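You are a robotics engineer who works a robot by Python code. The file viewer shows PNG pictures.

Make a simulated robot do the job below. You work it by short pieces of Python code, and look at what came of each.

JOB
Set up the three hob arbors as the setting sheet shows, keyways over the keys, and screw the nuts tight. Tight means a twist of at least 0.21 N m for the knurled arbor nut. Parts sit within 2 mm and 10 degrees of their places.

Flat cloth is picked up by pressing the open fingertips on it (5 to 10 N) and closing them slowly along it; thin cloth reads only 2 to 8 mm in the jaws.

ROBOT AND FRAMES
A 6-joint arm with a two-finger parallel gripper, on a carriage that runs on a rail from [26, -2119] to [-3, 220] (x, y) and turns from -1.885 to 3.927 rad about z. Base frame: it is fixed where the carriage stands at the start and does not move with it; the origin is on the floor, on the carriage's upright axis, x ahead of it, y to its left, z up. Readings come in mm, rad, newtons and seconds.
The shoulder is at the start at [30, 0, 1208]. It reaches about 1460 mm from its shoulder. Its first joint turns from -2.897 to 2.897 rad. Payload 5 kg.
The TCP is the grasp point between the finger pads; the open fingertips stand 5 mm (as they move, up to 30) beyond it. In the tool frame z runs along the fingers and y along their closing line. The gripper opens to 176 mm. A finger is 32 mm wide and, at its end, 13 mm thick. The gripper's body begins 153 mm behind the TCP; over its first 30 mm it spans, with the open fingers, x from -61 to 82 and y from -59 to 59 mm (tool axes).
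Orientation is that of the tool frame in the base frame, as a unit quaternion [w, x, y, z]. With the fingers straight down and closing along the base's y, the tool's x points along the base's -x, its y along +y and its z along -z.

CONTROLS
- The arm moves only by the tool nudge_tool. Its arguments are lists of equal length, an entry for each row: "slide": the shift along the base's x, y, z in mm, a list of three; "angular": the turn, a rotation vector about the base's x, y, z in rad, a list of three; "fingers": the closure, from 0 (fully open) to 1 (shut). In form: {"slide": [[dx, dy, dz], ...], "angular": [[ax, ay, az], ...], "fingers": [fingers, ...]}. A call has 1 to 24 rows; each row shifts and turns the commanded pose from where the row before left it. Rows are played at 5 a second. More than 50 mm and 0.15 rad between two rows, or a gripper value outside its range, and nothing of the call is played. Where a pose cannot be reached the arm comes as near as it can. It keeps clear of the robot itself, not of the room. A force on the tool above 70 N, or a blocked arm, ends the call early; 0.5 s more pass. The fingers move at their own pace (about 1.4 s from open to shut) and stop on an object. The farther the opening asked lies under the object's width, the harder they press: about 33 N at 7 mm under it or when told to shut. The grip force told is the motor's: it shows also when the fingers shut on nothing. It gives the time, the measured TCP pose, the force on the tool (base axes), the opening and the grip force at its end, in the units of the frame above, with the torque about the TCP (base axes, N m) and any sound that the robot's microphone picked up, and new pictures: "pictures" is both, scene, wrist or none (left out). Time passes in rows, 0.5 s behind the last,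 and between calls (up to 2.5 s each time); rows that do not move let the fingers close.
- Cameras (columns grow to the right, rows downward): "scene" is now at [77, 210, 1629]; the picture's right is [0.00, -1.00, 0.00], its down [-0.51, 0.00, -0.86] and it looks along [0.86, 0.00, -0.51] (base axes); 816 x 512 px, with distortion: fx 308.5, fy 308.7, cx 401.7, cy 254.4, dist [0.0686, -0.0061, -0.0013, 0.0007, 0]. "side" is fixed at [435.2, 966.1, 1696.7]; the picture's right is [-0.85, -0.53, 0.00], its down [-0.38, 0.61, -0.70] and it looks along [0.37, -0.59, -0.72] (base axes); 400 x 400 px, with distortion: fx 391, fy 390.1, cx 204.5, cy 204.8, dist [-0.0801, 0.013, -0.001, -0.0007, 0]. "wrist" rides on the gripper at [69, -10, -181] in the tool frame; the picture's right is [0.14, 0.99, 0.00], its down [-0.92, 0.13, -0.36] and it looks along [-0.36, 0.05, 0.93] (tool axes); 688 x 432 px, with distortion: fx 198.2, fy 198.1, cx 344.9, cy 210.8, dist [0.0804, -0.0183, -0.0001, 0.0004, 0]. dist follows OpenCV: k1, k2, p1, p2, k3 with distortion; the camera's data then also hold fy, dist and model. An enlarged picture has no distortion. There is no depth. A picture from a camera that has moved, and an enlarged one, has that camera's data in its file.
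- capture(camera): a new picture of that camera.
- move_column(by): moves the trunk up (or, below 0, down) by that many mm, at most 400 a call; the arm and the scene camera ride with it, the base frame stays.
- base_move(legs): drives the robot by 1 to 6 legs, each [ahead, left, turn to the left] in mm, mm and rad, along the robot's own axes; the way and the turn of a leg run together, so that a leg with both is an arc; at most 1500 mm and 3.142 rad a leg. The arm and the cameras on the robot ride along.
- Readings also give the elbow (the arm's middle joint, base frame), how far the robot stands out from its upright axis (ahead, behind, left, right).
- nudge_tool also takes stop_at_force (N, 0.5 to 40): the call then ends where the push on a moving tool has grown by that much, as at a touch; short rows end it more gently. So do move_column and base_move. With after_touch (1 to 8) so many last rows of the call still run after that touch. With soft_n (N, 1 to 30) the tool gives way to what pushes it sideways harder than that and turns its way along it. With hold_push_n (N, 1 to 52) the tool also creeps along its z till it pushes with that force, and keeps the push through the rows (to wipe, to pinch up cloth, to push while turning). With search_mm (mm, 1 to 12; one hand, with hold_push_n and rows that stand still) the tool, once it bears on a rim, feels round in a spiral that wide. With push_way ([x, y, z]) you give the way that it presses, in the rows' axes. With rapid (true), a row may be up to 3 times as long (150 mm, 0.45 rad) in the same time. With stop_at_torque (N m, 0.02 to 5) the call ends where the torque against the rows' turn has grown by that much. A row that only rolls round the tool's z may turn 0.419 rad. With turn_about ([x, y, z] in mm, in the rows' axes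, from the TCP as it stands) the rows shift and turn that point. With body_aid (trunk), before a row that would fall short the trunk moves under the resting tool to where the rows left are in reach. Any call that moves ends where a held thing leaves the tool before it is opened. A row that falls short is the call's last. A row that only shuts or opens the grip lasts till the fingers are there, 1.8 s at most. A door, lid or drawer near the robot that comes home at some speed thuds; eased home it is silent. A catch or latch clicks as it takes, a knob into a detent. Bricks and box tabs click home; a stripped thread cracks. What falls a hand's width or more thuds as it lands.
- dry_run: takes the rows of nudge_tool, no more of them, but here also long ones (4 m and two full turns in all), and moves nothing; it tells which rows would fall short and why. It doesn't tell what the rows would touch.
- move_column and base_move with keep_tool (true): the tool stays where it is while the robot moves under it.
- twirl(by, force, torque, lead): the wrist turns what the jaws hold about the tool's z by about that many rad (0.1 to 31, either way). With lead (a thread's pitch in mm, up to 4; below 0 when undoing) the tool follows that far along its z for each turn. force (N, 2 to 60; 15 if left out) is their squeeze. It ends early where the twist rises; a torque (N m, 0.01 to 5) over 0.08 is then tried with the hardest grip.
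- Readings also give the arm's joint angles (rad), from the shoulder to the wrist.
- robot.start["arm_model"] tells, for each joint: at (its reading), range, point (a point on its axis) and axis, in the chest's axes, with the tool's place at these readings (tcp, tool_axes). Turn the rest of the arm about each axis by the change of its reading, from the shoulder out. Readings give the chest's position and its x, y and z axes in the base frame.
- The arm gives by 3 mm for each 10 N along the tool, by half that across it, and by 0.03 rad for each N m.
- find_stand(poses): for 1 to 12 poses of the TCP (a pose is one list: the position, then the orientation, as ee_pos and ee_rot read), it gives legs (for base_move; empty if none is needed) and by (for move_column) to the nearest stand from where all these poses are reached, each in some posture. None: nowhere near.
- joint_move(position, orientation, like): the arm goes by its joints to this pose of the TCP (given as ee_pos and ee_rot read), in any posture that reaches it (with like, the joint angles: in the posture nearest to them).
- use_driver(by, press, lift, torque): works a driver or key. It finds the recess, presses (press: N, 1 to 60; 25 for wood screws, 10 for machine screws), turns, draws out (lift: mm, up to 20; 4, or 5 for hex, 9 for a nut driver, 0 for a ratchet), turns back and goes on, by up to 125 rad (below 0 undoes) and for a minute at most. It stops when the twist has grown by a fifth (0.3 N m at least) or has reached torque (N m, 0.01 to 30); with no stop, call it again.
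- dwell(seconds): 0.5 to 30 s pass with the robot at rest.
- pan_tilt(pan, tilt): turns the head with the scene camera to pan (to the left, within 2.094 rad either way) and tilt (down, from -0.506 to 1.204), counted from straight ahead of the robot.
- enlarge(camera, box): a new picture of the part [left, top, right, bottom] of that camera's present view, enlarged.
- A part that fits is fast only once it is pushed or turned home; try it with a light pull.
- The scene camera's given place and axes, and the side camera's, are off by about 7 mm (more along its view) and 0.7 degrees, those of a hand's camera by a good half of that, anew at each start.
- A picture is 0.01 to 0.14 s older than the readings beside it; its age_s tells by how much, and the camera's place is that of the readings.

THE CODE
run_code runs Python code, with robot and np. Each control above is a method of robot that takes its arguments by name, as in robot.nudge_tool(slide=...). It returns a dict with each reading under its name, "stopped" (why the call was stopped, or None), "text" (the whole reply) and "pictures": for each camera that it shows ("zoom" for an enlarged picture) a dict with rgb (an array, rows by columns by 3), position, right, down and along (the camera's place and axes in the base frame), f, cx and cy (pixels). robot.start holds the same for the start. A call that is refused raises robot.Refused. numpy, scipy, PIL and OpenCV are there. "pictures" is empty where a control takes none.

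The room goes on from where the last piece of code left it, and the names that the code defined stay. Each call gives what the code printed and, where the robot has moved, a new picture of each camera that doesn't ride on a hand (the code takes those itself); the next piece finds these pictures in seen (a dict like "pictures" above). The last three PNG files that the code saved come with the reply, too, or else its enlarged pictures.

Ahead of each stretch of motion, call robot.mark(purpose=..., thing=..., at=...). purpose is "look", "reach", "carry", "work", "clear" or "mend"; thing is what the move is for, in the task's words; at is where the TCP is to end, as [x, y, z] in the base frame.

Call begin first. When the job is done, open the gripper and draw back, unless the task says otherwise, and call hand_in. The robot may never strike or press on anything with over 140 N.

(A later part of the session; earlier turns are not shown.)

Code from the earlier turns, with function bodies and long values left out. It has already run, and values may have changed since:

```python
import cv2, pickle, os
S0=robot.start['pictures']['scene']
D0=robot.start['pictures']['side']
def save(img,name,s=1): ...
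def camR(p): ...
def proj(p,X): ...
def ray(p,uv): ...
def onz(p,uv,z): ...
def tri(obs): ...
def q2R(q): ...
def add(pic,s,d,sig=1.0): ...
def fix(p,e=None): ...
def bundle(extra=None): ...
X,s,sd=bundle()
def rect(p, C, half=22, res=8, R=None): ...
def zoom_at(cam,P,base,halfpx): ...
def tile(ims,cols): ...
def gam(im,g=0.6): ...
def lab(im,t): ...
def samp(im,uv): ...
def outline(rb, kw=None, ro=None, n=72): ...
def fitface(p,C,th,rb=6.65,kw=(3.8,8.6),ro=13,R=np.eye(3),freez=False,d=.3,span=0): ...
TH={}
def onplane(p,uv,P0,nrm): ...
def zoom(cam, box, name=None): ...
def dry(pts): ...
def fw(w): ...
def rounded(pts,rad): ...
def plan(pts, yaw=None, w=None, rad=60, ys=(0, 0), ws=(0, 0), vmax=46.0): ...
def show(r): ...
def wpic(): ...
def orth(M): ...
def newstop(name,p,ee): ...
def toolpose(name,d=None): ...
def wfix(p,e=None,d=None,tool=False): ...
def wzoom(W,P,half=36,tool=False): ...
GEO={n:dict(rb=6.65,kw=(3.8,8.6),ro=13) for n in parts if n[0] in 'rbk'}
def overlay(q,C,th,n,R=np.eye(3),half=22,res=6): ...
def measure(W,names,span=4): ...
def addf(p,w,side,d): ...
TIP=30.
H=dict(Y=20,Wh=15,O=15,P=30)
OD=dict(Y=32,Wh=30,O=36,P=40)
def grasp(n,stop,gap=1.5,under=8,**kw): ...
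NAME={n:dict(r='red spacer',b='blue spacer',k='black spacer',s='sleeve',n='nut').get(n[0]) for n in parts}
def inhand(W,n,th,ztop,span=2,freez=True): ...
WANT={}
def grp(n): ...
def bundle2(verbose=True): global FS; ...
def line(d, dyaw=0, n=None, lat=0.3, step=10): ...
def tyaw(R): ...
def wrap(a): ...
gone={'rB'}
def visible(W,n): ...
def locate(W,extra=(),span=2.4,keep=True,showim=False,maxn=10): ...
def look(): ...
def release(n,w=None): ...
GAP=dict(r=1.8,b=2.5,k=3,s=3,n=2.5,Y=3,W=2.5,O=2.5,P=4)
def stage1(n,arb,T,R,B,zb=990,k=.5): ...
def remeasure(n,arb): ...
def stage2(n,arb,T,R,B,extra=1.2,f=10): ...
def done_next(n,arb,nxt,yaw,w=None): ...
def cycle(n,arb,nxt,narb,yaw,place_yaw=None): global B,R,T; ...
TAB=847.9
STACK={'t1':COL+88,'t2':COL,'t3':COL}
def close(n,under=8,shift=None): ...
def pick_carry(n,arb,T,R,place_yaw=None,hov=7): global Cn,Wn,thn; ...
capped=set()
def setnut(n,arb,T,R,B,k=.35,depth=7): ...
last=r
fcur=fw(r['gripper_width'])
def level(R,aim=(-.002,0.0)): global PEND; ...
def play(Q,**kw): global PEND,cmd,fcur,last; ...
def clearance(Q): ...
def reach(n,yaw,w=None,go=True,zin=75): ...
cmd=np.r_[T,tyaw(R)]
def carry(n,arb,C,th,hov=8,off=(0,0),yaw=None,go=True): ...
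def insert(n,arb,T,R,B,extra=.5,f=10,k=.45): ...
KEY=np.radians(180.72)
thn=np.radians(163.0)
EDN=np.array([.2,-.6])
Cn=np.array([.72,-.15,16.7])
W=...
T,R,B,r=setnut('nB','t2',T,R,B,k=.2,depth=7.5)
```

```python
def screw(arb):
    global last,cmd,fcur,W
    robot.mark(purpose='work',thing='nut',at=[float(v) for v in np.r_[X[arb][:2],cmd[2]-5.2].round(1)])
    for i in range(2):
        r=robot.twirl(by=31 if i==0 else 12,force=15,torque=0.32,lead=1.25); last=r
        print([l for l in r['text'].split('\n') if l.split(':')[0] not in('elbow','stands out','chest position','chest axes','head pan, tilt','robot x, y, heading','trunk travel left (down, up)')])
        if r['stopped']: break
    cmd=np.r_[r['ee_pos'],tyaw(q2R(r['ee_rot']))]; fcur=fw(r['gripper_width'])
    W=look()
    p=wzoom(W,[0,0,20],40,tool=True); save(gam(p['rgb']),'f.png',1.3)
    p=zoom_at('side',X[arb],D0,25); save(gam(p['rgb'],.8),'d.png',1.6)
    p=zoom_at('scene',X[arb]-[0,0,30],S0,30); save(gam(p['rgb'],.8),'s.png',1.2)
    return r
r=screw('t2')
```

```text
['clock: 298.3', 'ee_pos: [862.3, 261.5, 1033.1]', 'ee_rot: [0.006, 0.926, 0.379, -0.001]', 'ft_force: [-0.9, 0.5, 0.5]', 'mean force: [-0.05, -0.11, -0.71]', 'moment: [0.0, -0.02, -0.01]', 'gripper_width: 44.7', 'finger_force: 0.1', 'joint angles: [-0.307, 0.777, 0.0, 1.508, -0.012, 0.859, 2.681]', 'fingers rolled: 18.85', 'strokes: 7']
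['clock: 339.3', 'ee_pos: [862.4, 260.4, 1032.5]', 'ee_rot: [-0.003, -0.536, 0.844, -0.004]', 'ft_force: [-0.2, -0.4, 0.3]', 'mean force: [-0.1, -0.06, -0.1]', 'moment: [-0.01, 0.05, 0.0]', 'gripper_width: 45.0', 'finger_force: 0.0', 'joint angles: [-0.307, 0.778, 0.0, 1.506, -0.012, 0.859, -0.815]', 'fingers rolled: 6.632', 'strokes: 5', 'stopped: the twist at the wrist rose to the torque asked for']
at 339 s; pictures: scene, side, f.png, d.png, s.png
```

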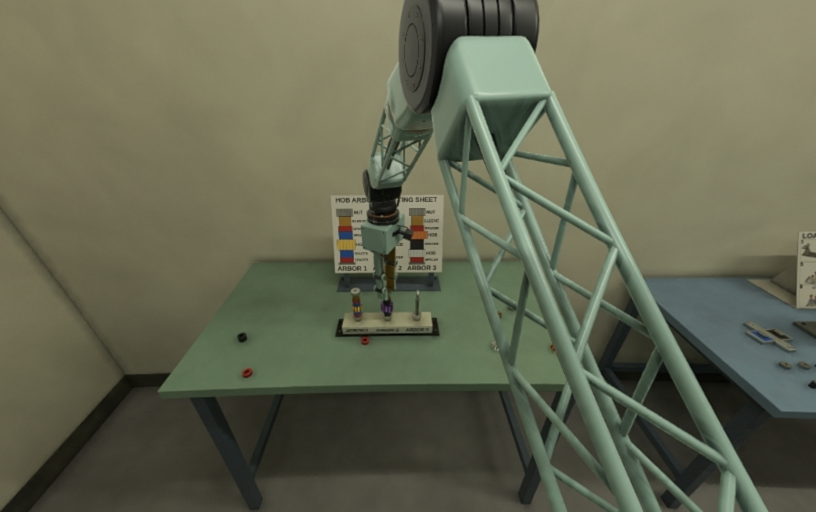

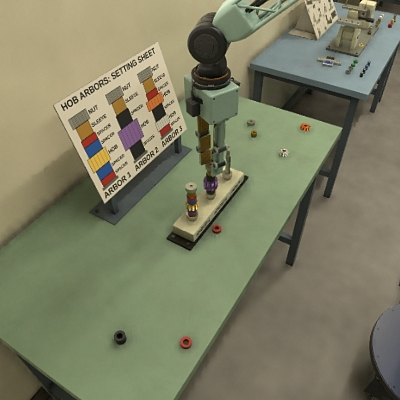

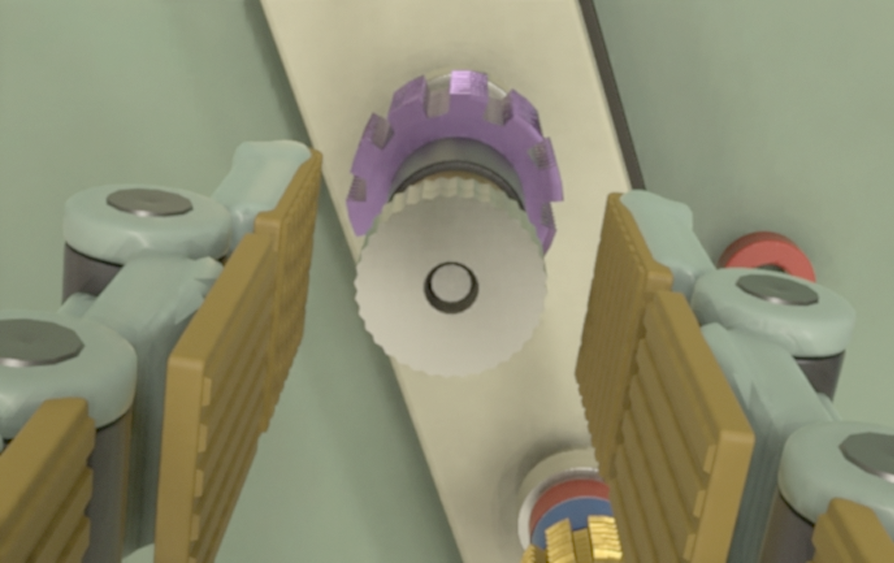

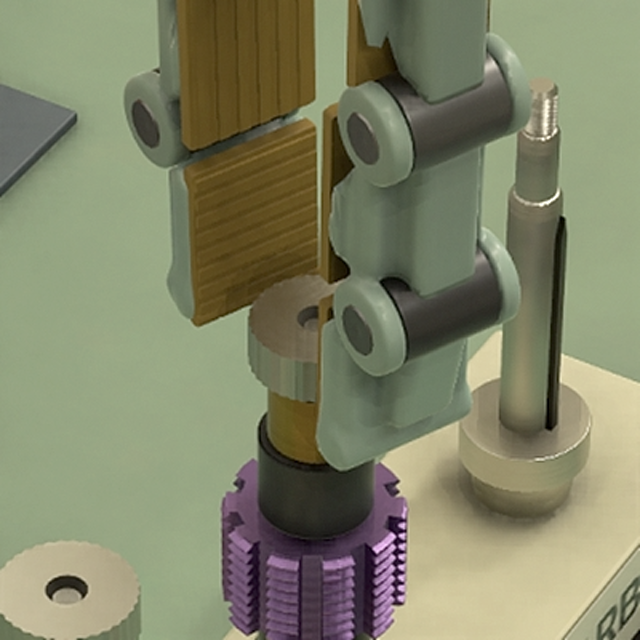

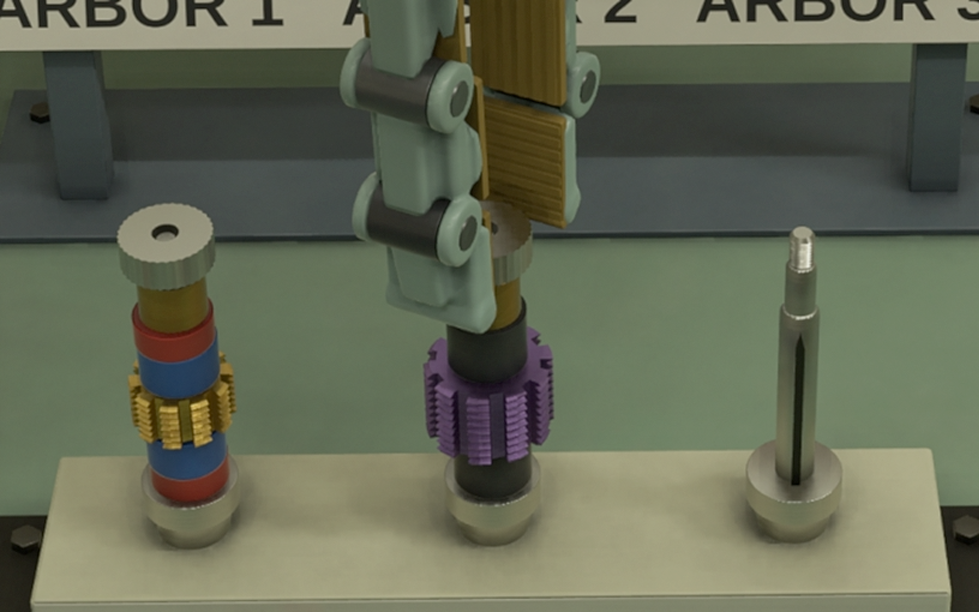

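```python
capped.add('t2')
for i in '123':
    X['N'+i]=X['t'+i]+[0,0,2.4]; GEO['N'+i]=dict(rb=4.2,kw=None,ro=14.8); TH['N'+i]=0.
def grp(n): return n[0] if n[0] in 'rbksntBcN' and len(n)==2 else n
T,R=locate(W,['t3','c3','N2'],span=4,keep=False,showim=True)
cmd=np.r_[T,tyaw(R)]; print(cmd)
def reach(n,yaw,w=None,go=True,zin=75,yend=50):
    w=w or OD[n]+22
    tgt=np.r_[X[n][:2],TAB+TIP+GAP[n[0]]]+[0,.6,0]
    top=X['t1'][2]+32+28; d=tgt[:2]-cmd[:2]; L=np.linalg.norm(d); u=d/L; zt=max(top,cmd[2]+55)
    for fwd in np.arange(60,700,10.):
        b=min(fwd,L)
        pts=[np.r_[cmd[:2],zt],np.r_[cmd[:2]+u*b,zt],tgt+[0,0,zin],tgt]
        rad=[22,60,35]
        if b>=L-25: pts=[pts[0],np.r_[tgt[:2],zt],tgt]; rad=[22,30]
        Q=plan(pts,yaw=yaw,w=w,rad=rad,ys=(25,yend),ws=(max(top-20-cmd[2],20),90),vmax=44)
        k=np.argmax(Q[:,2]>=top-18)
        Qc=Q[k:]
        if clearance(Qc)>8 or b>=L-25: break
    Q=np.vstack([Q[:-1],Q[-1]*.8+Q[-2]*.2,Q[-1]])
    print('rows',len(Q)-1,'clear',clearance(Qc),'fwd',b)
    if not go: return Q
    assert clearance(Qc)>6
    robot.mark(purpose='reach',thing=NAME[n],at=[float(v) for v in tgt.round(1)])
    return play(Q)
print(reach('rC',0.7,go=False,zin=130,yend=110).round(2))
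```

```text
locate {'t3': 0.5, 'c3': 0.9, 'N2': 0.4} true-cmd [-0.79  0.87 -1.44] tilt [-1.6 -9.3] dyaw -0.10
[ 861.608  261.267 1031.057    1.13 ]
rows 14 clear 25.9 fwd 80.0
[[ 861.61  261.27 1031.06    1.13    0.74]
 [ 861.61  261.27 1045.66    1.13    0.74]
 [ 861.29  261.63 1070.01    1.05    0.74]
 [ 849.92  274.38 1085.8     0.91    0.74]
 [ 833.11  293.24 1086.06    0.78    0.74]
 [ 816.29  312.11 1086.04    0.64    0.74]
 [ 801.08  329.17 1077.25    0.5     0.74]
 [ 796.88  333.88 1053.36    0.36    0.73]
 [ 796.88  333.88 1028.09    0.22    0.73]
 [ 796.88  333.88 1002.81    0.08    0.73]
 [ 796.88  333.88  969.41    0.01    0.73]
 [ 796.88  333.88  927.69    0.01    0.73]
 [ 796.88  333.88  892.22    0.01    0.73]
 [ 796.88  333.88  882.2     0.01    0.73]
 [ 796.88  333.88  879.7     0.01    0.73]]
at 339 s; pictures: m.png
```

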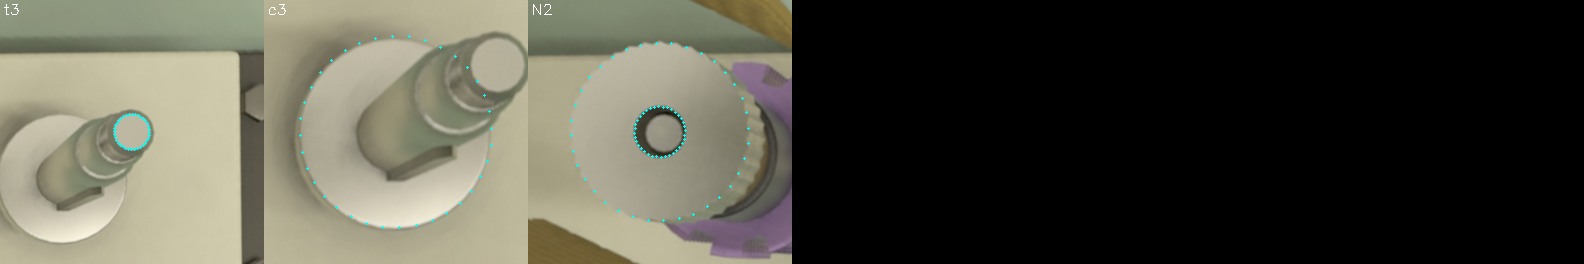

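```python
cmd[2]+=.6
level(R,(-.001,-.001))
r=reach('rC',0.7,zin=130,yend=110)
W=look(); T,R=locate(W); Pt=R.T@(X['rC']-T); print('part in tool',Pt.round(2),'tip gap %.1f'%(T[2]-30-TAB), r['joint angles'])
p=wzoom(W,[0,0,15],40,tool=True); save(gam(p['rgb']),'f.png',1.2)
```

```text
level by [ 0.008 -0.001 -0.   ]
rows 14 clear 26.5 fwd 80.0
t 342.5 pos [797.6, 334.5, 880.7] err [0.7 0.6 1. ] yaw 0.8 tilt [ 0.    -0.004] F [-0.1, 0.0, 0.6] M [0.02, 0.01, 0.01] w 47.2 0.0  
locate {'rC': 0.1} true-cmd [0.29 0.93 0.6 ] tilt [-0.  -4.8] dyaw 0.08
part in tool [ 0.31 -1.41 22.44] tip gap 2.4 [-0.412, 0.899, 0.0, 1.646, -0.007, 0.599, 0.405]
at 343 s; pictures: scene, side, f.png
```

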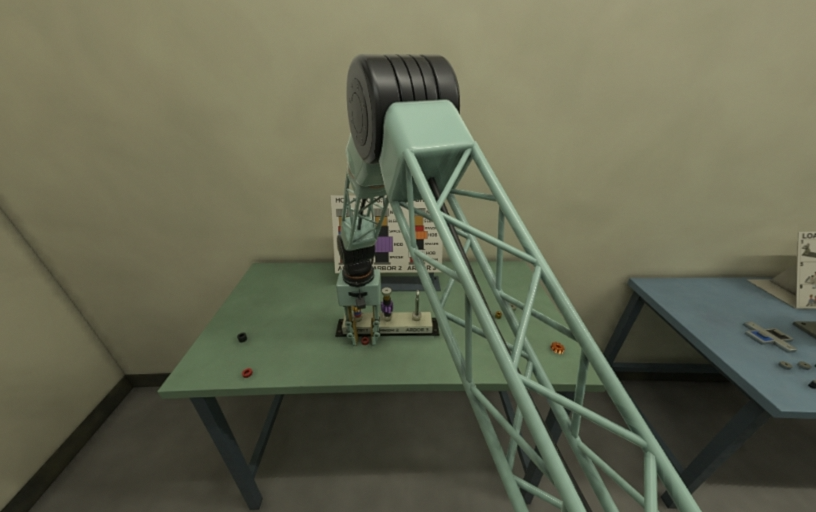

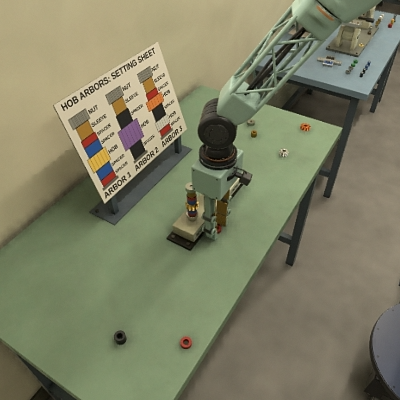

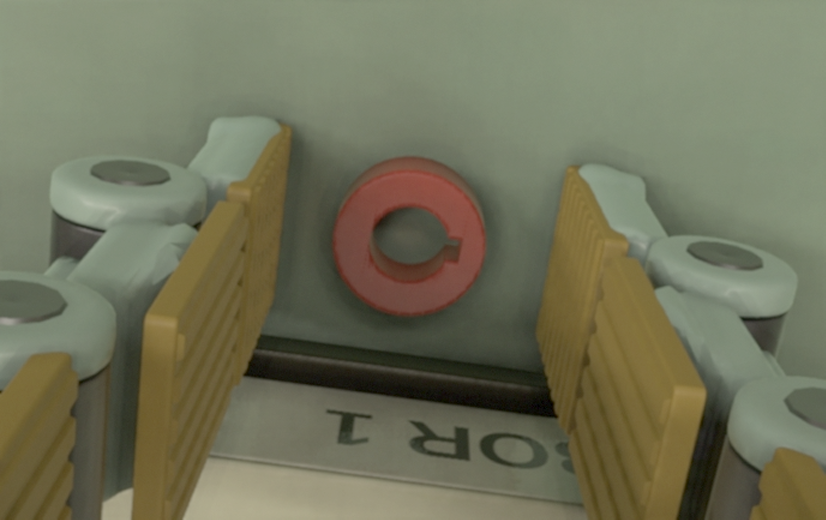

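```python
def blockclear(Q):
    # least distance of the fingers' lower corners from the block and plate
    t=np.linspace(0,len(Q)-1,300); D=np.stack([np.interp(t,np.arange(len(Q)),Q[:,k]) for k in range(5)],1); m=1e9
    for sx in(-18,18):
        for sy in(-1,1):
            y=sy*(88*(1-D[:,4])+18); c,s=np.cos(D[:,3]),np.sin(D[:,3])
            P=np.stack([D[:,0]+c*sx-s*y,D[:,1]+s*sx+c*y,D[:,2]-33],1)
            for lo,hi in(([825,110,840],[898,412,887.5]),([821,85,840],[905,436,855])):
                m=min(m,np.linalg.norm(np.maximum(np.maximum(np.array(lo)-P,P-np.array(hi)),0),axis=1).min())
    return round(float(m),1)
_f=fcur; fcur=fw(18); WANT['rC']=90
Q=carry('rC','t3',np.array([.3,0,22.4]),np.radians(89.5),hov=7,go=False); fcur=_f
print(Q.round(2),blockclear(Q))
LM=['t3','c3','N1','N2']
def pick_carry(n,arb,T,R,place_yaw=None,hov=7):
    global Cn,thn,Wn
    Pt=R.T@(X[n]-T); gone.add(n)
    close(n,shift=(R@np.array([Pt[0],Pt[1],0]))[:2] if n[0]=='n' and abs(Pt[0])>.5 else None)
    W=look()
    if n[0]=='s': Pt[2]-=.7
    Cn,th1,im,p=inhand(W,n,TH[n]-tyaw(R),Pt[2],freez=False,span=2.4); Cn[1]=-.08
    keyed=GEO[n]['kw'] is not None
    th0=TH[n]-tyaw(R); thn=th0 if abs(wrap(th1-th0))<.1 else th1
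    WANT[n]=np.degrees(wrap(KEY-TH[n])) if keyed else 0
    carry(n,arb,Cn,thn,hov=hov,off=(0,.4),yaw=None if keyed else place_yaw)
    Wn=look()
    C2,th2,im2,p=inhand(Wn,n,thn,Cn[2],freez=False,span=2.4)
    Cn=(C2*2+Cn)/3; thn=thn+wrap(th2-thn)*.5
    T,R=locate(Wn,['N1','N2'],showim=False)
    B=T+R@(Cn+[0,0,H[n]]); print('bottom',B.round(2),'delta',(X[arb]-B).round(2),'dyaw %.1f'%np.degrees(wrap(KEY-thn-tyaw(R))),'kw before %.1f'%np.degrees(th0))
    p=wzoom(Wn,[0,0,50],44,tool=True)
    save(np.hstack([im,im2]),'m.png'); save(gam(p['rgb']),'f.png',1.3)
    return T,R,B
```

```text
rows 15 clear 7.4 yaw 91.2 tgt [ 863.   161.5 1048.5] back 170.0 of 185.0
[[ 796.88  333.88  879.7     0.01    0.9 ]
 [ 796.9   333.83  894.58    0.01    0.9 ]
 [ 797.19  333.06  923.57    0.06    0.9 ]
 [ 797.78  331.53  950.31    0.2     0.9 ]
 [ 798.67  329.22  977.      0.34    0.9 ]
 [ 799.71  326.5  1003.63    0.48    0.9 ]
 [ 802.21  319.98 1029.41    0.62    0.9 ]
 [ 807.72  305.61 1051.11    0.76    0.9 ]
 [ 816.02  283.95 1064.13    0.91    0.9 ]
 [ 825.46  259.33 1068.4     1.05    0.9 ]
 [ 835.05  234.31 1068.5     1.19    0.9 ]
 [ 844.65  209.29 1068.5     1.33    0.9 ]
 [ 854.24  184.27 1068.31    1.47    0.9 ]
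 [ 861.62  165.01 1060.18    1.59    0.9 ]
 [ 862.71  162.18 1050.84    1.59    0.9 ]
 [ 862.98  161.47 1048.5     1.59    0.9 ]] 5.8
at 343 s; pictures: none, as the robot has not moved
```

```python
T,R,B=pick_carry('rC','t3',T,R); print(last['joint angles'])
```

```text
t 343.8 pos [797.6, 334.5, 880.6] err [0.7 0.6 0.9] yaw 0.8 tilt [ 0.    -0.004] F [0.0, 0.2, 0.2] M [0.03, 0.01, 0.02] w 25.2 31.7  
in hand rC [ 0.32 -0.21 22.44] keyway rel 89.4 sc 5.1
rows 15 clear 7.4 yaw 91.3 tgt [ 862.9  161.9 1048.5] back 170.0 of 184.0
t 347.2 pos [863.5, 161.7, 1047.3] err [ 0.6 -0.2 -1.2] yaw 91.3 tilt [0.003 0.   ] F [0.0, 0.4, 0.4] M [-0.02, 0.04, -0.01] w 25.2 31.4  
in hand rC [ 0.31 -0.22 22.44] keyway rel 90.5 sc 7.5
locate {} true-cmd [ 0.27  0.28 -2.02] tilt [ 4.4 -0. ] dyaw 0.03
bottom [ 863.5   161.86 1014.08] delta [-0.51 -0.69 -4.98] dyaw -0.6 kw before 89.4
[-0.192, 0.733, 0.0, 1.571, -0.002, 0.834, -1.401]
at 347 s; pictures: scene, side, m.png, f.png
```

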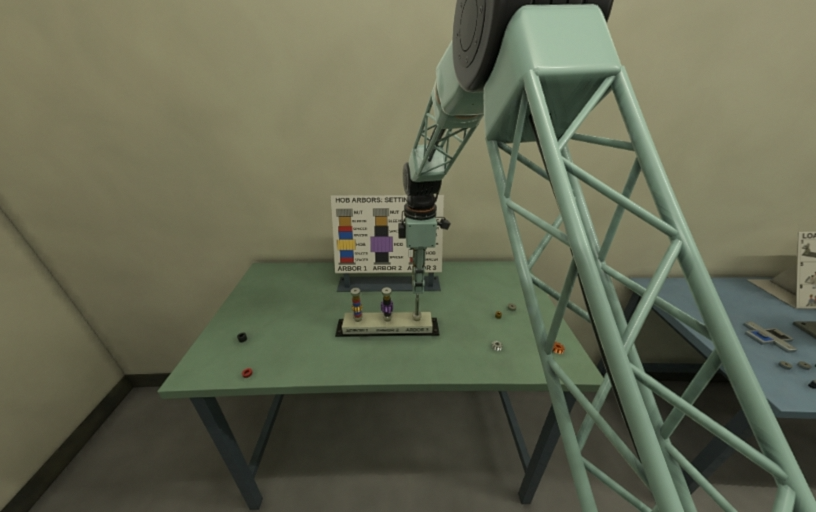

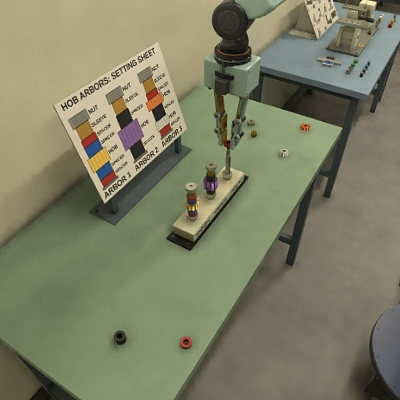

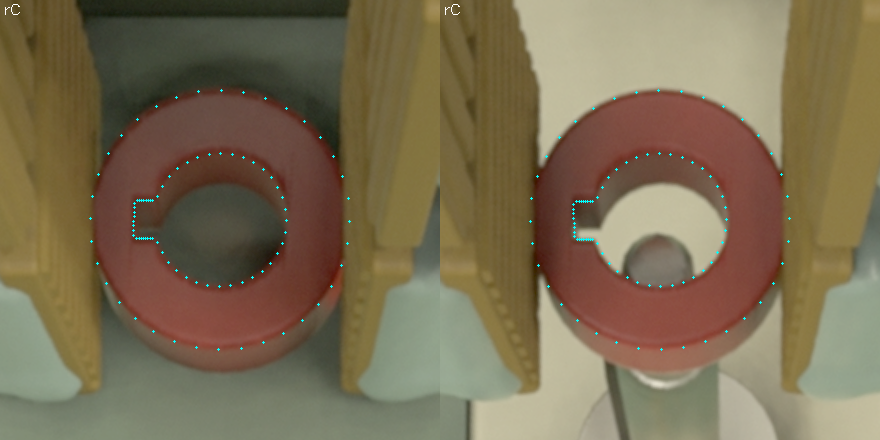

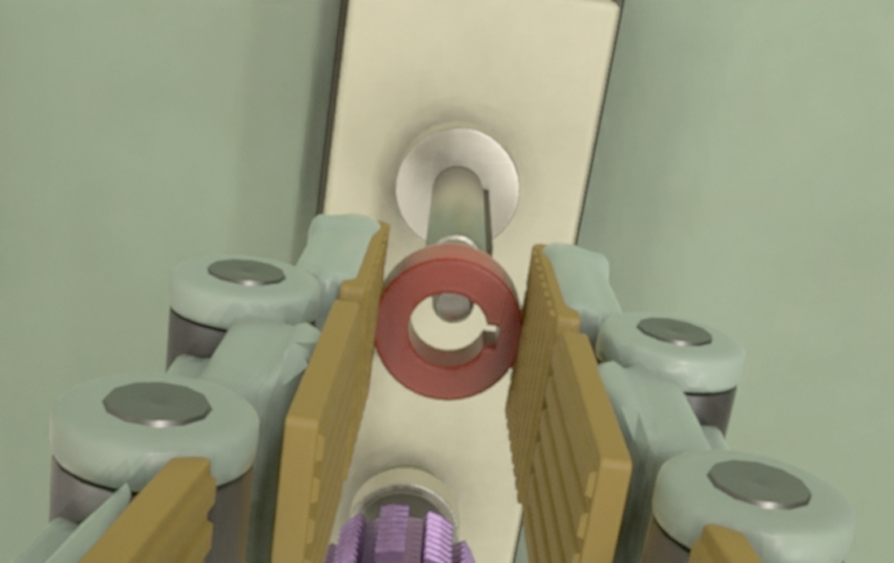

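```python
T,R=locate(Wn,['t3','c3'],span=2.4,showim=True,keep=False)
B=T+R@(Cn+[0,0,10]); print(Cn,np.degrees(thn),'bottom',B.round(2),'delta',(X['t3']-B).round(2))
save(Wn['rgb'],'w.png',1.5)
```

```text
locate {'t3': 0.7, 'c3': 0.6} true-cmd [ 0.68 -0.86 -2.3 ] tilt [3.9 0.6] dyaw 0.03
[ 0.316 -0.174 22.444] 89.94990473003719 bottom [ 863.89  160.74 1013.8 ] delta [-0.9   0.43 -4.7 ]
at 347 s; pictures: m.png, w.png
```

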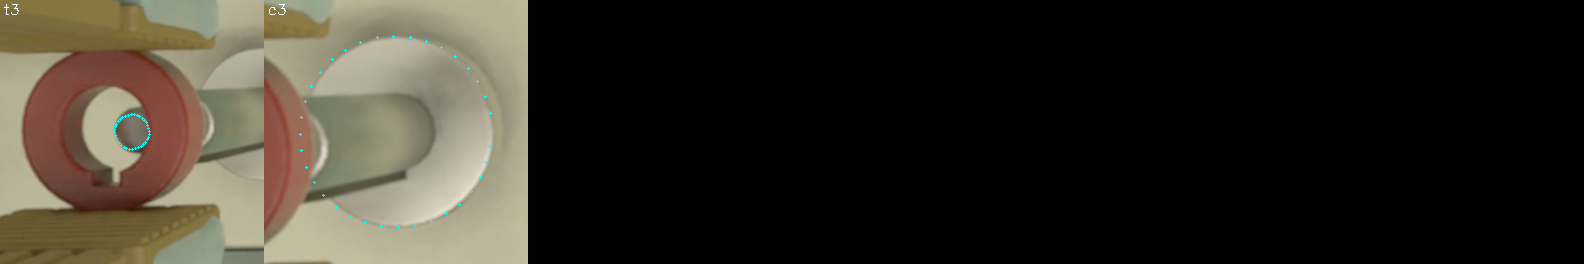

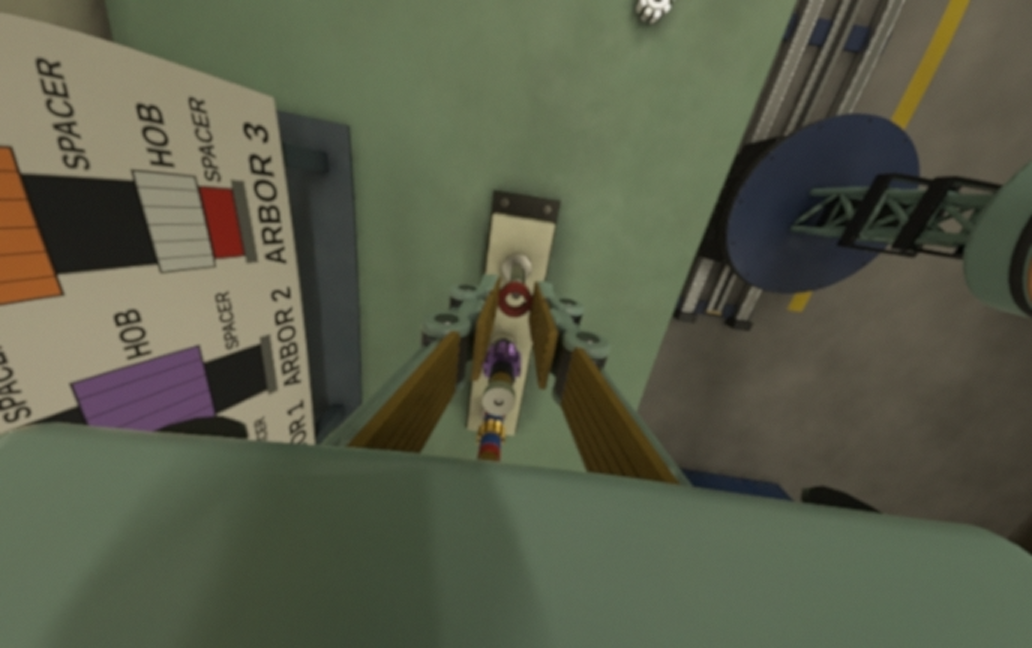

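```python
_vis=visible; FORCE=set()
def visible(W,n): return True if n in FORCE else _vis(W,n)
FORCE={'N2'}
T,R=locate(Wn,['t3','c3','N2'],span=2.4,keep=False)
B=T+R@(Cn+[0,0,10]); print('delta',(X['t3']-B).round(2))
def insert(n,arb,T,R,B,extra=.5,f=10,k=.45,ez=1.3,lm=('N1','N2')):
    d=X[arb]-B; e=(T-cmd[:3]); d[:2]+=(e[:2]-EDN)*k
    d[2]=STACK[arb]-B[2]-extra+(e[2]-ez)
    dy=wrap(KEY-thn-tyaw(R)) if GEO[n]['kw'] else 0
    robot.mark(purpose='carry',thing=NAME[n],at=[float(v) for v in (cmd[:3]+d).round(1)])
    r=play(line(d,dy,lat=3),stop_at_force=f)
    W=look(); T,R=locate(W,list(lm))
    B=T+R@(Cn+[0,0,H[n]]); print('bottom',B.round(2),'off axis',(B-X[arb])[:2].round(2),'above seat %.2f'%(B[2]-STACK[arb]))
    if r['stopped']: cmd[2]=T[2]-.3
    p=wzoom(W,[0,0,20],40,tool=True); save(gam(p['rgb']),'f.png',1.3)
    return T,R,B,r
FORCE=set(); EDN=np.array([.3,0.])
T,R,B,r=insert('rC','t3',T,R,B,lm=('t3',))
p=zoom_at('side',X['t3']-[0,0,70],D0,25); save(gam(p['rgb'],.8),'d.png',1.6)
```

```text
locate {'t3': 1.5, 'c3': 0.2, 'N2': 1.0} true-cmd [ 0.68 -1.07 -1.6 ] tilt [4.4 1.1] dyaw 0.10
delta [-0.92  0.63 -5.4 ]
t 352.5 pos [863.5, 161.5, 942.1] err [ 1.3 -0.5  0. ] yaw 90.8 tilt [ 0.004 -0.001] F [0.1, -0.4, -0.4] M [-0.04, 0.04, -0.03] w 25.2 31.9 STOP stopped in row 12: the force on the tool changed by as much as was asked; the commanded pose now lies on the row's line, as far along as the tool got 
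locate {'t3': 0.0} true-cmd [ 0.45 -0.4  -0.22] tilt [ 4.4 -1.8] dyaw 0.16
bottom [862.93 161.26 909.44] off axis [-0.06  0.1 ] above seat -0.06
at 352 s; pictures: scene, side, f.png, d.png
```

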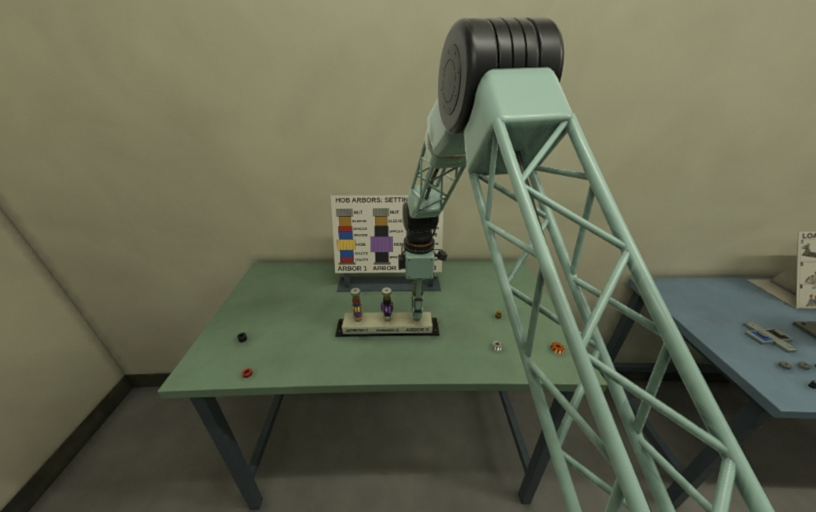

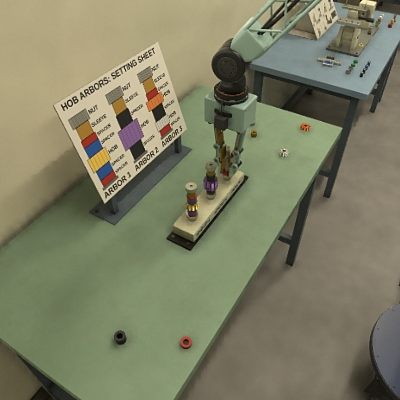

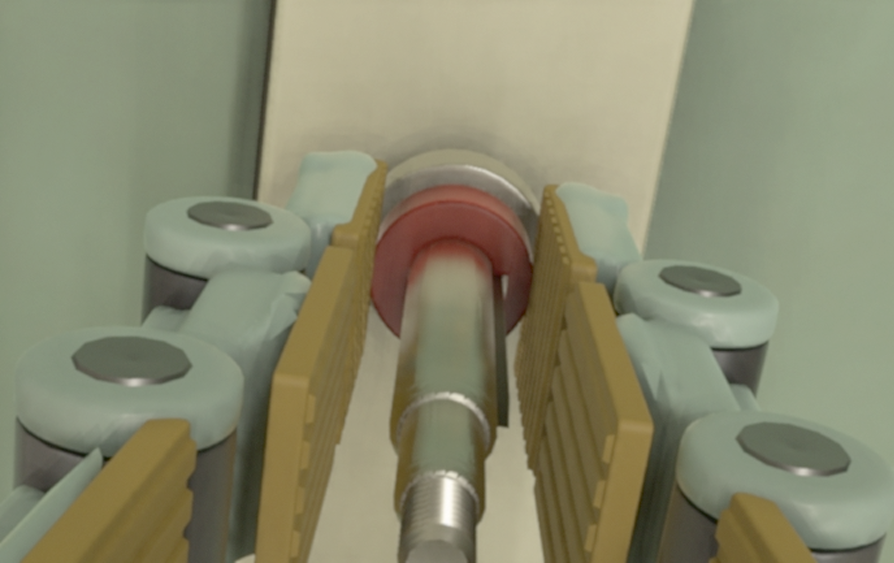

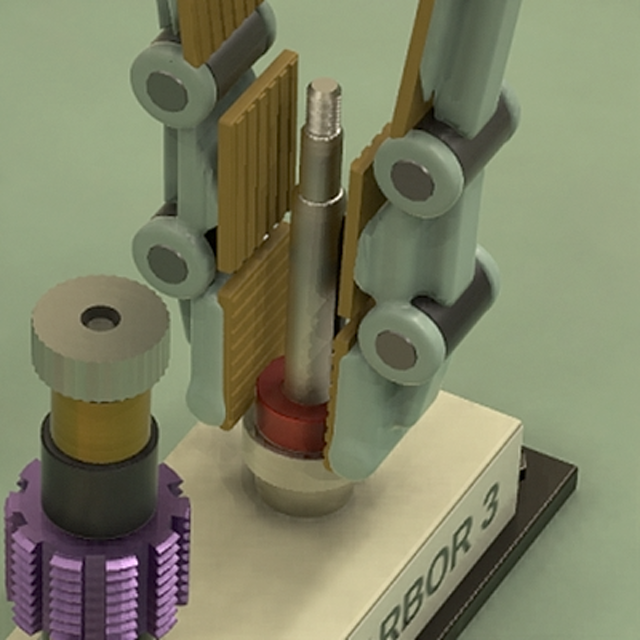

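```python
T,R=done_next('rC','t3','Wh',123.4)
Pt=R.T@(X['Wh']-T)
if abs(Pt[0])<3 and abs(Pt[1])<3 and not last['stopped']:
    T,R,B=pick_carry('Wh','t3',T,R)
```

```text
t 353.1 pos [863.1, 162.1, 941.0] err [ 0.9  0.1 -0.6] yaw 90.8 tilt [ 0.004 -0.001] F [-0.1, -0.2, 0.0] M [-0.01, -0.02, -0.03] w 43.6 0.0  
rows 14 clear 24.8 fwd 60.0
t 356.1 pos [777.7, -91.2, 879.1] err [-0.1  1.1 -1.3] yaw 123.7 tilt [ 0.002 -0.001] F [0.6, -0.4, -0.7] M [0.0, 0.02, 0.01] w 51.6 0.1  
locate {'Wh': 0.4, 'sB': 1.9, 'O': 0.3} true-cmd [ 0.77  1.27 -1.06] tilt [ 2.8 -1.8] dyaw 0.03
part in tool [ 1.09  1.69 16.58] tip gap 1.4
t 357.3 pos [778.1, -91.3, 879.3] err [ 0.3  1.  -1.1] yaw 123.5 tilt [ 0.002 -0.001] F [0.0, 0.3, -0.5] M [0.01, 0.01, -0.01] w 30.7 32.4  
in hand Wh [ 0.33 -0.09 16.58] keyway rel -156.0 sc 10.2
rows 22 clear 6.6 yaw -26.2 tgt [ 863.3  161.5 1047.7] back 70.0 of 268.0
t 362.0 pos [864.4, 163.3, 1048.7] err [1.1 1.8 1. ] yaw -25.9 tilt [-0.    -0.002] F [-0.1, -1.0, 0.1] M [0.01, -0.06, 0.02] w 30.7 32.6  
in hand Wh [ 0.27 -0.3  16.58] keyway rel -156.8 sc 6.5
locate {'O': 0.1, 'N1': 0.4, 'N2': 0.5} true-cmd [0.1  1.31 1.29] tilt [-1.5 -2. ] dyaw 0.22
bottom [ 863.01  162.66 1017.4 ] delta [-0.02 -1.49 -8.29] dyaw 1.6 kw before -153.1
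at 362 s; pictures: scene, side, m.png, f.png
```

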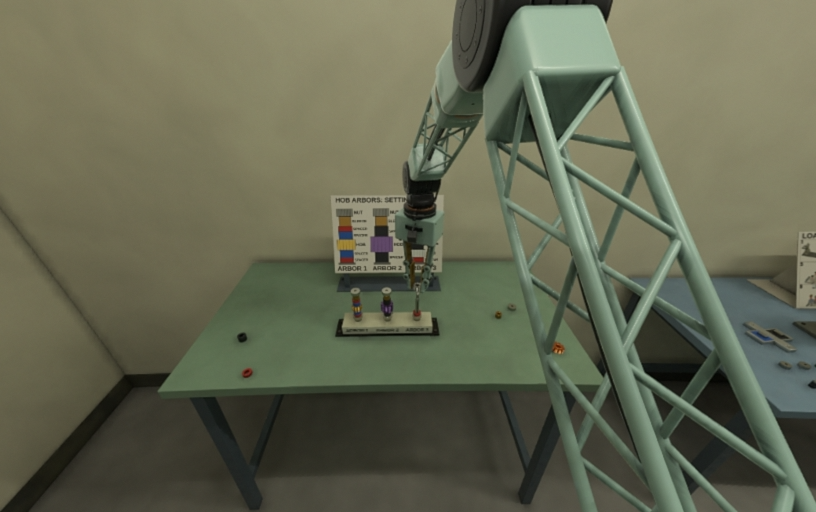

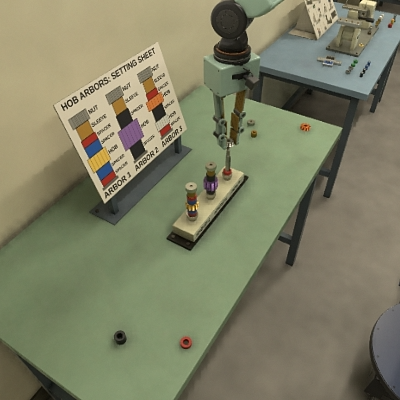

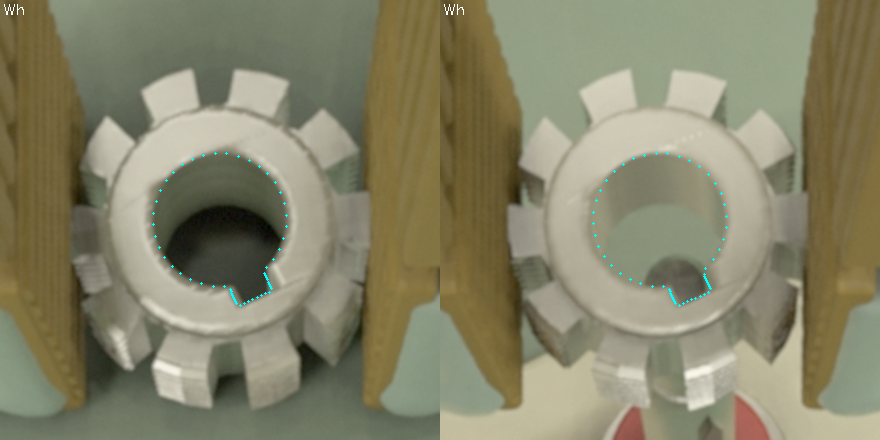

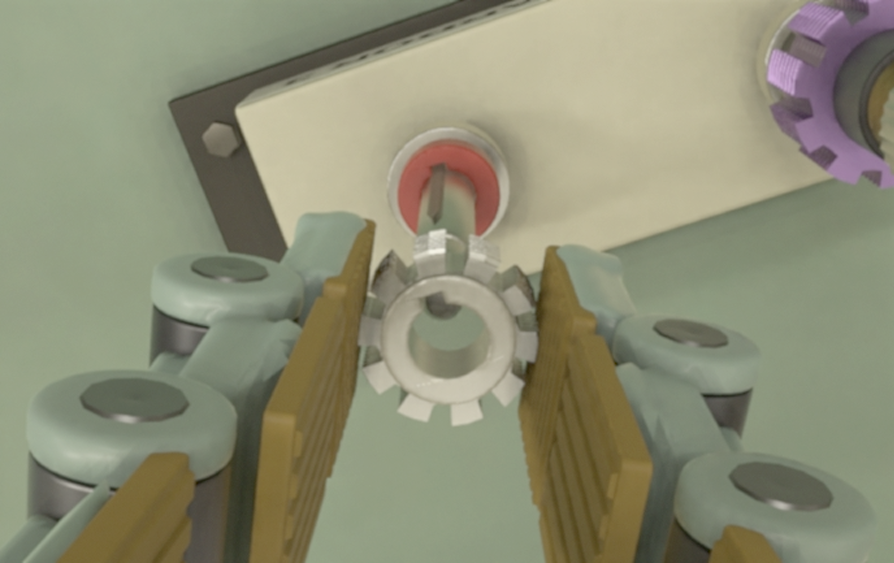

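```python
thn=np.radians(-155.8); Cn=np.array([.32,-.12,16.6]); B=T+R@(Cn+[0,0,15]); EDN=np.array([.3,.1])
def cycle(n,arb,nxt,narb,yaw,place_yaw=None,**kw):
    global T,R,B
    T,R,B,r=insert(n,arb,T,R,B,**kw)
    os.replace('f.png','seat.png')
    if abs(B[2]-STACK[arb])>1.3 or np.linalg.norm(r['ft_force'])>14: print('NOT SEATED?'); return
    T,R=done_next(n,arb,nxt,yaw)
    Pt=R.T@(X[nxt]-T)
    if abs(Pt[0])<3 and abs(Pt[1])<3 and not last['stopped'] and np.linalg.norm(last['ft_force'])<4:
        T,R,B=pick_carry(nxt,narb,T,R,place_yaw)
    else: print('CHECK GRASP')
cycle('Wh','t3','kA','t3',-20,ez=1.0)
```

```text
t 366.8 pos [864.1, 160.9, 951.0] err [0.9 0.5 0. ] yaw -23.7 tilt [-0.    -0.002] F [-0.6, 0.3, 0.4] M [0.01, -0.02, 0.03] w 30.7 31.9 STOP stopped in row 11: the force on the tool changed by as much as was asked; the commanded pose now lies on the row's line, as far along as the tool got 
locate {'N2': 0.1} true-cmd [0.25 0.82 0.7 ] tilt [-1.4 -2.3] dyaw 0.06
bottom [863.06 161.2  920.1 ] off axis [0.07 0.03] above seat 0.60
t 367.6 pos [864.1, 160.9, 951.0] err [ 0.9  0.5 -0.4] yaw -23.7 tilt [-0.    -0.002] F [0.6, -0.1, 0.2] M [0.01, -0.01, -0.04] w 48.3 0.0  
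rows 21 clear 8.7 fwd 220.0
t 372.3 pos [813.5, 734.5, 881.6] err [-0.2 -0.5  0.7] yaw -19.9 tilt [-0.005 -0.005] F [0.1, -0.4, -0.8] M [0.01, 0.0, 0.0] w 48.3 0.2  
locate {'kA': 0.2, 'rA': 0.1} true-cmd [-0.56 -0.15 -0.08] tilt [-6.  -4.6] dyaw 0.03
part in tool [-0.73 -0.15 12.94] tip gap 2.9
t 373.0 pos [812.5, 735.1, 880.7] err [-1.2  0.1 -0.2] yaw -19.9 tilt [-0.005 -0.005] F [-0.1, -0.4, -0.1] M [0.04, 0.03, -0.02] w 26.0 24.8  
in hand kA [-0.78 -0.1  12.94] keyway rel 187.3 sc 6.1
rows 18 clear 7.9 yaw -8.0 tgt [ 862.2  161.8 1049. ] back 240.0 of 575.0
t 376.8 pos [862.1, 163.3, 1050.6] err [-0.1  1.5  1.6] yaw -8.1 tilt [-0.004  0.   ] F [0.5, -0.7, -0.7] M [-0.05, 0.04, 0.0] w 26.0 31.7  
in hand kA [-0.74 -0.09 12.94] keyway rel 194.5 sc 7.3
locate {'sB': 0.2, 'nA': 1.3, 'O': 1.0, 'N1': 0.0, 'N2': 0.3} true-cmd [-0.44  1.53  0.33] tilt [-4.8  0.5] dyaw -0.20
bottom [ 862.37  163.11 1016.44] delta [ 0.62 -1.94 -7.33] dyaw -2.7 kw before 188.8
at 377 s; pictures: scene, side, seat.png, m.png, f.png
```

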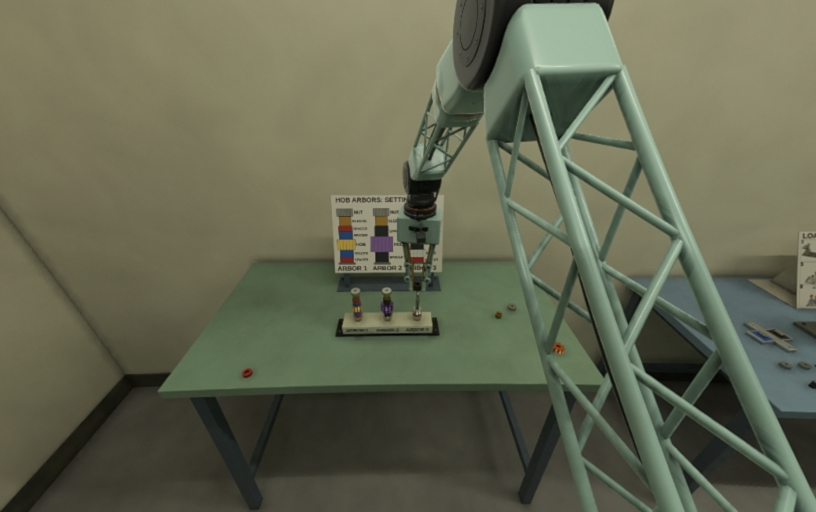

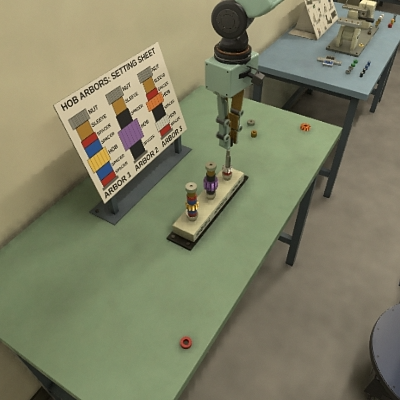

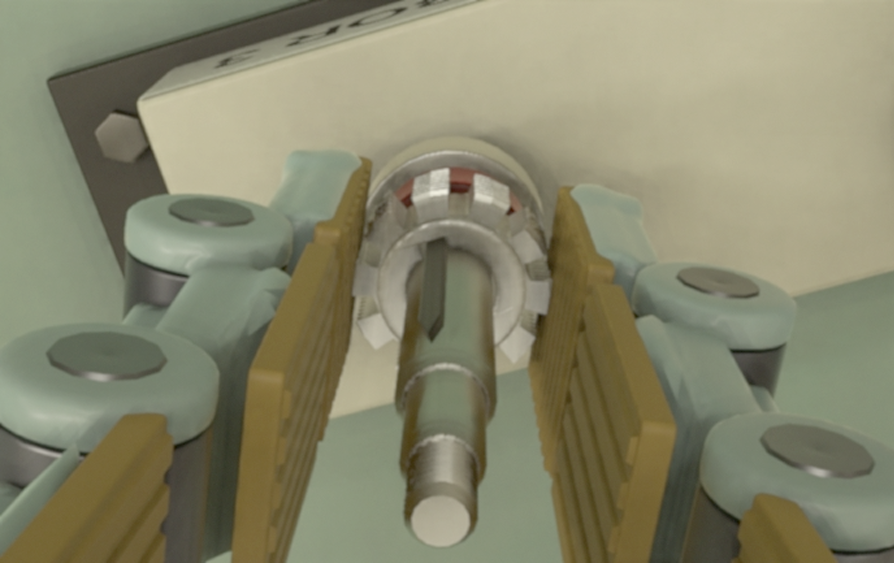

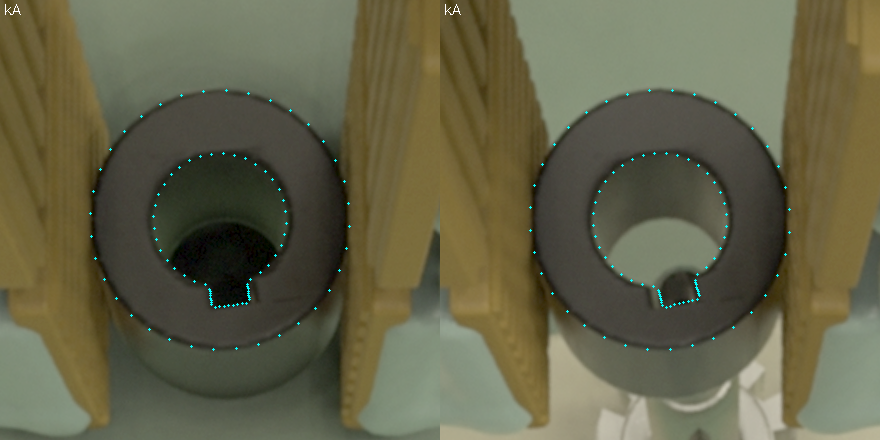

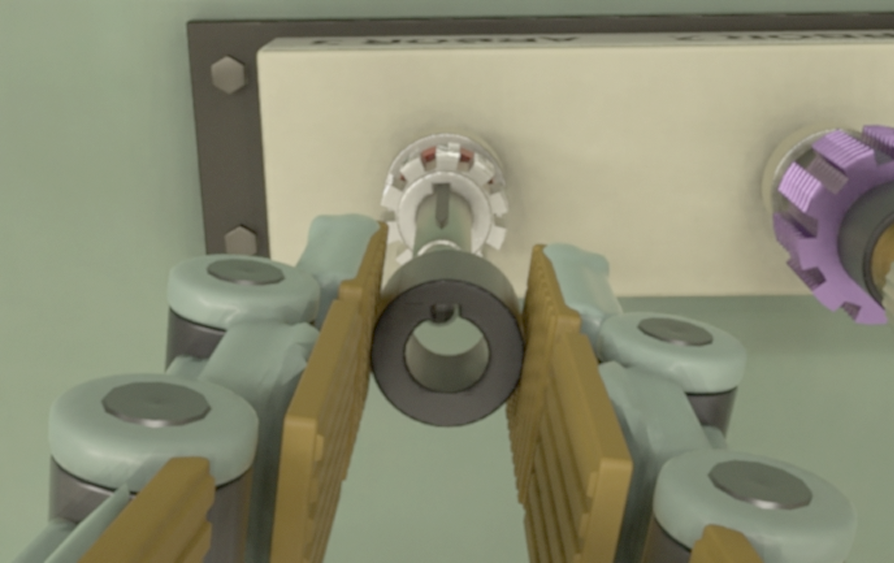

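```python
thn=np.radians(189.5); EDN=np.array([.2,.5])
cycle('kA','t3','O','t3',49.5,ez=1.0)
```

```text
t 381.1 pos [863.4, 162.0, 967.8] err [0.8 1.7 0. ] yaw -8.4 tilt [-0.002 -0.002] F [0.4, 1.3, 0.4] M [0.03, 0.03, 0.0] w 26.0 32.0 STOP stopped in row 10: the force on the tool changed by as much as was asked; the commanded pose now lies on the row's line, as far along as the tool got 
locate {'sB': 0.3, 'nA': 0.2, 'N1': 0.2, 'N2': 0.4} true-cmd [-0.36  0.71 -0.73] tilt [-2.9  0.5] dyaw 0.30
bottom [862.84 160.81 934.13] off axis [-0.15 -0.36] above seat -0.37
t 381.6 pos [863.5, 161.8, 967.8] err [0.9 1.5 1. ] yaw -8.4 tilt [-0.004 -0.002] F [-0.3, 0.5, 0.1] M [0.02, 0.0, -0.03] w 43.7 0.0  
rows 17 clear 19.0 fwd 60.0
t 385.5 pos [772.1, -279.5, 880.6] err [ 0.4 -0.7  0.2] yaw 49.5 tilt [-0.002 -0.005] F [0.3, -0.7, -0.2] M [0.01, 0.0, 0.0] w 58.1 0.1  
locate {'O': 0.2} true-cmd [-0.54  0.87 -0.14] tilt [-0.5 -6.7] dyaw -0.05
part in tool [ 0.67 -1.3  17.22] tip gap 2.4
t 386.2 pos [772.0, -279.5, 880.7] err [ 0.3 -0.7  0.3] yaw 49.5 tilt [-0.002 -0.005] F [-0.2, -0.2, -0.4] M [0.0, 0.01, 0.01] w 36.7 27.0  
in hand O [ 0.84 -0.21 17.22] keyway rel -185.9 sc 8.7
rows 15 clear 7.2 yaw 9.7 tgt [ 863.8  161.8 1048.3] back 70.0 of 450.0
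t 389.7 pos [862.6, 163.3, 1047.8] err [-1.2  1.5 -0.5] yaw 9.9 tilt [-0.002 -0.   ] F [0.8, -0.5, 0.0] M [0.02, 0.01, 0.01] w 36.7 27.0  
in hand O [ 0.83 -0.17 17.22] keyway rel -186.1 sc 6.9
locate {'sB': 0.2, 'nA': 0.1, 'rA': 0.0, 'N1': 0.3} true-cmd [-0.37  2.13  0.47] tilt [-2.1  0.5] dyaw 0.12
bottom [ 862.58  163.65 1016.58] delta [ 0.42 -2.48 -7.47] dyaw -1.6 kw before -189.0
at 390 s; pictures: scene, side, seat.png, m.png, f.png
```

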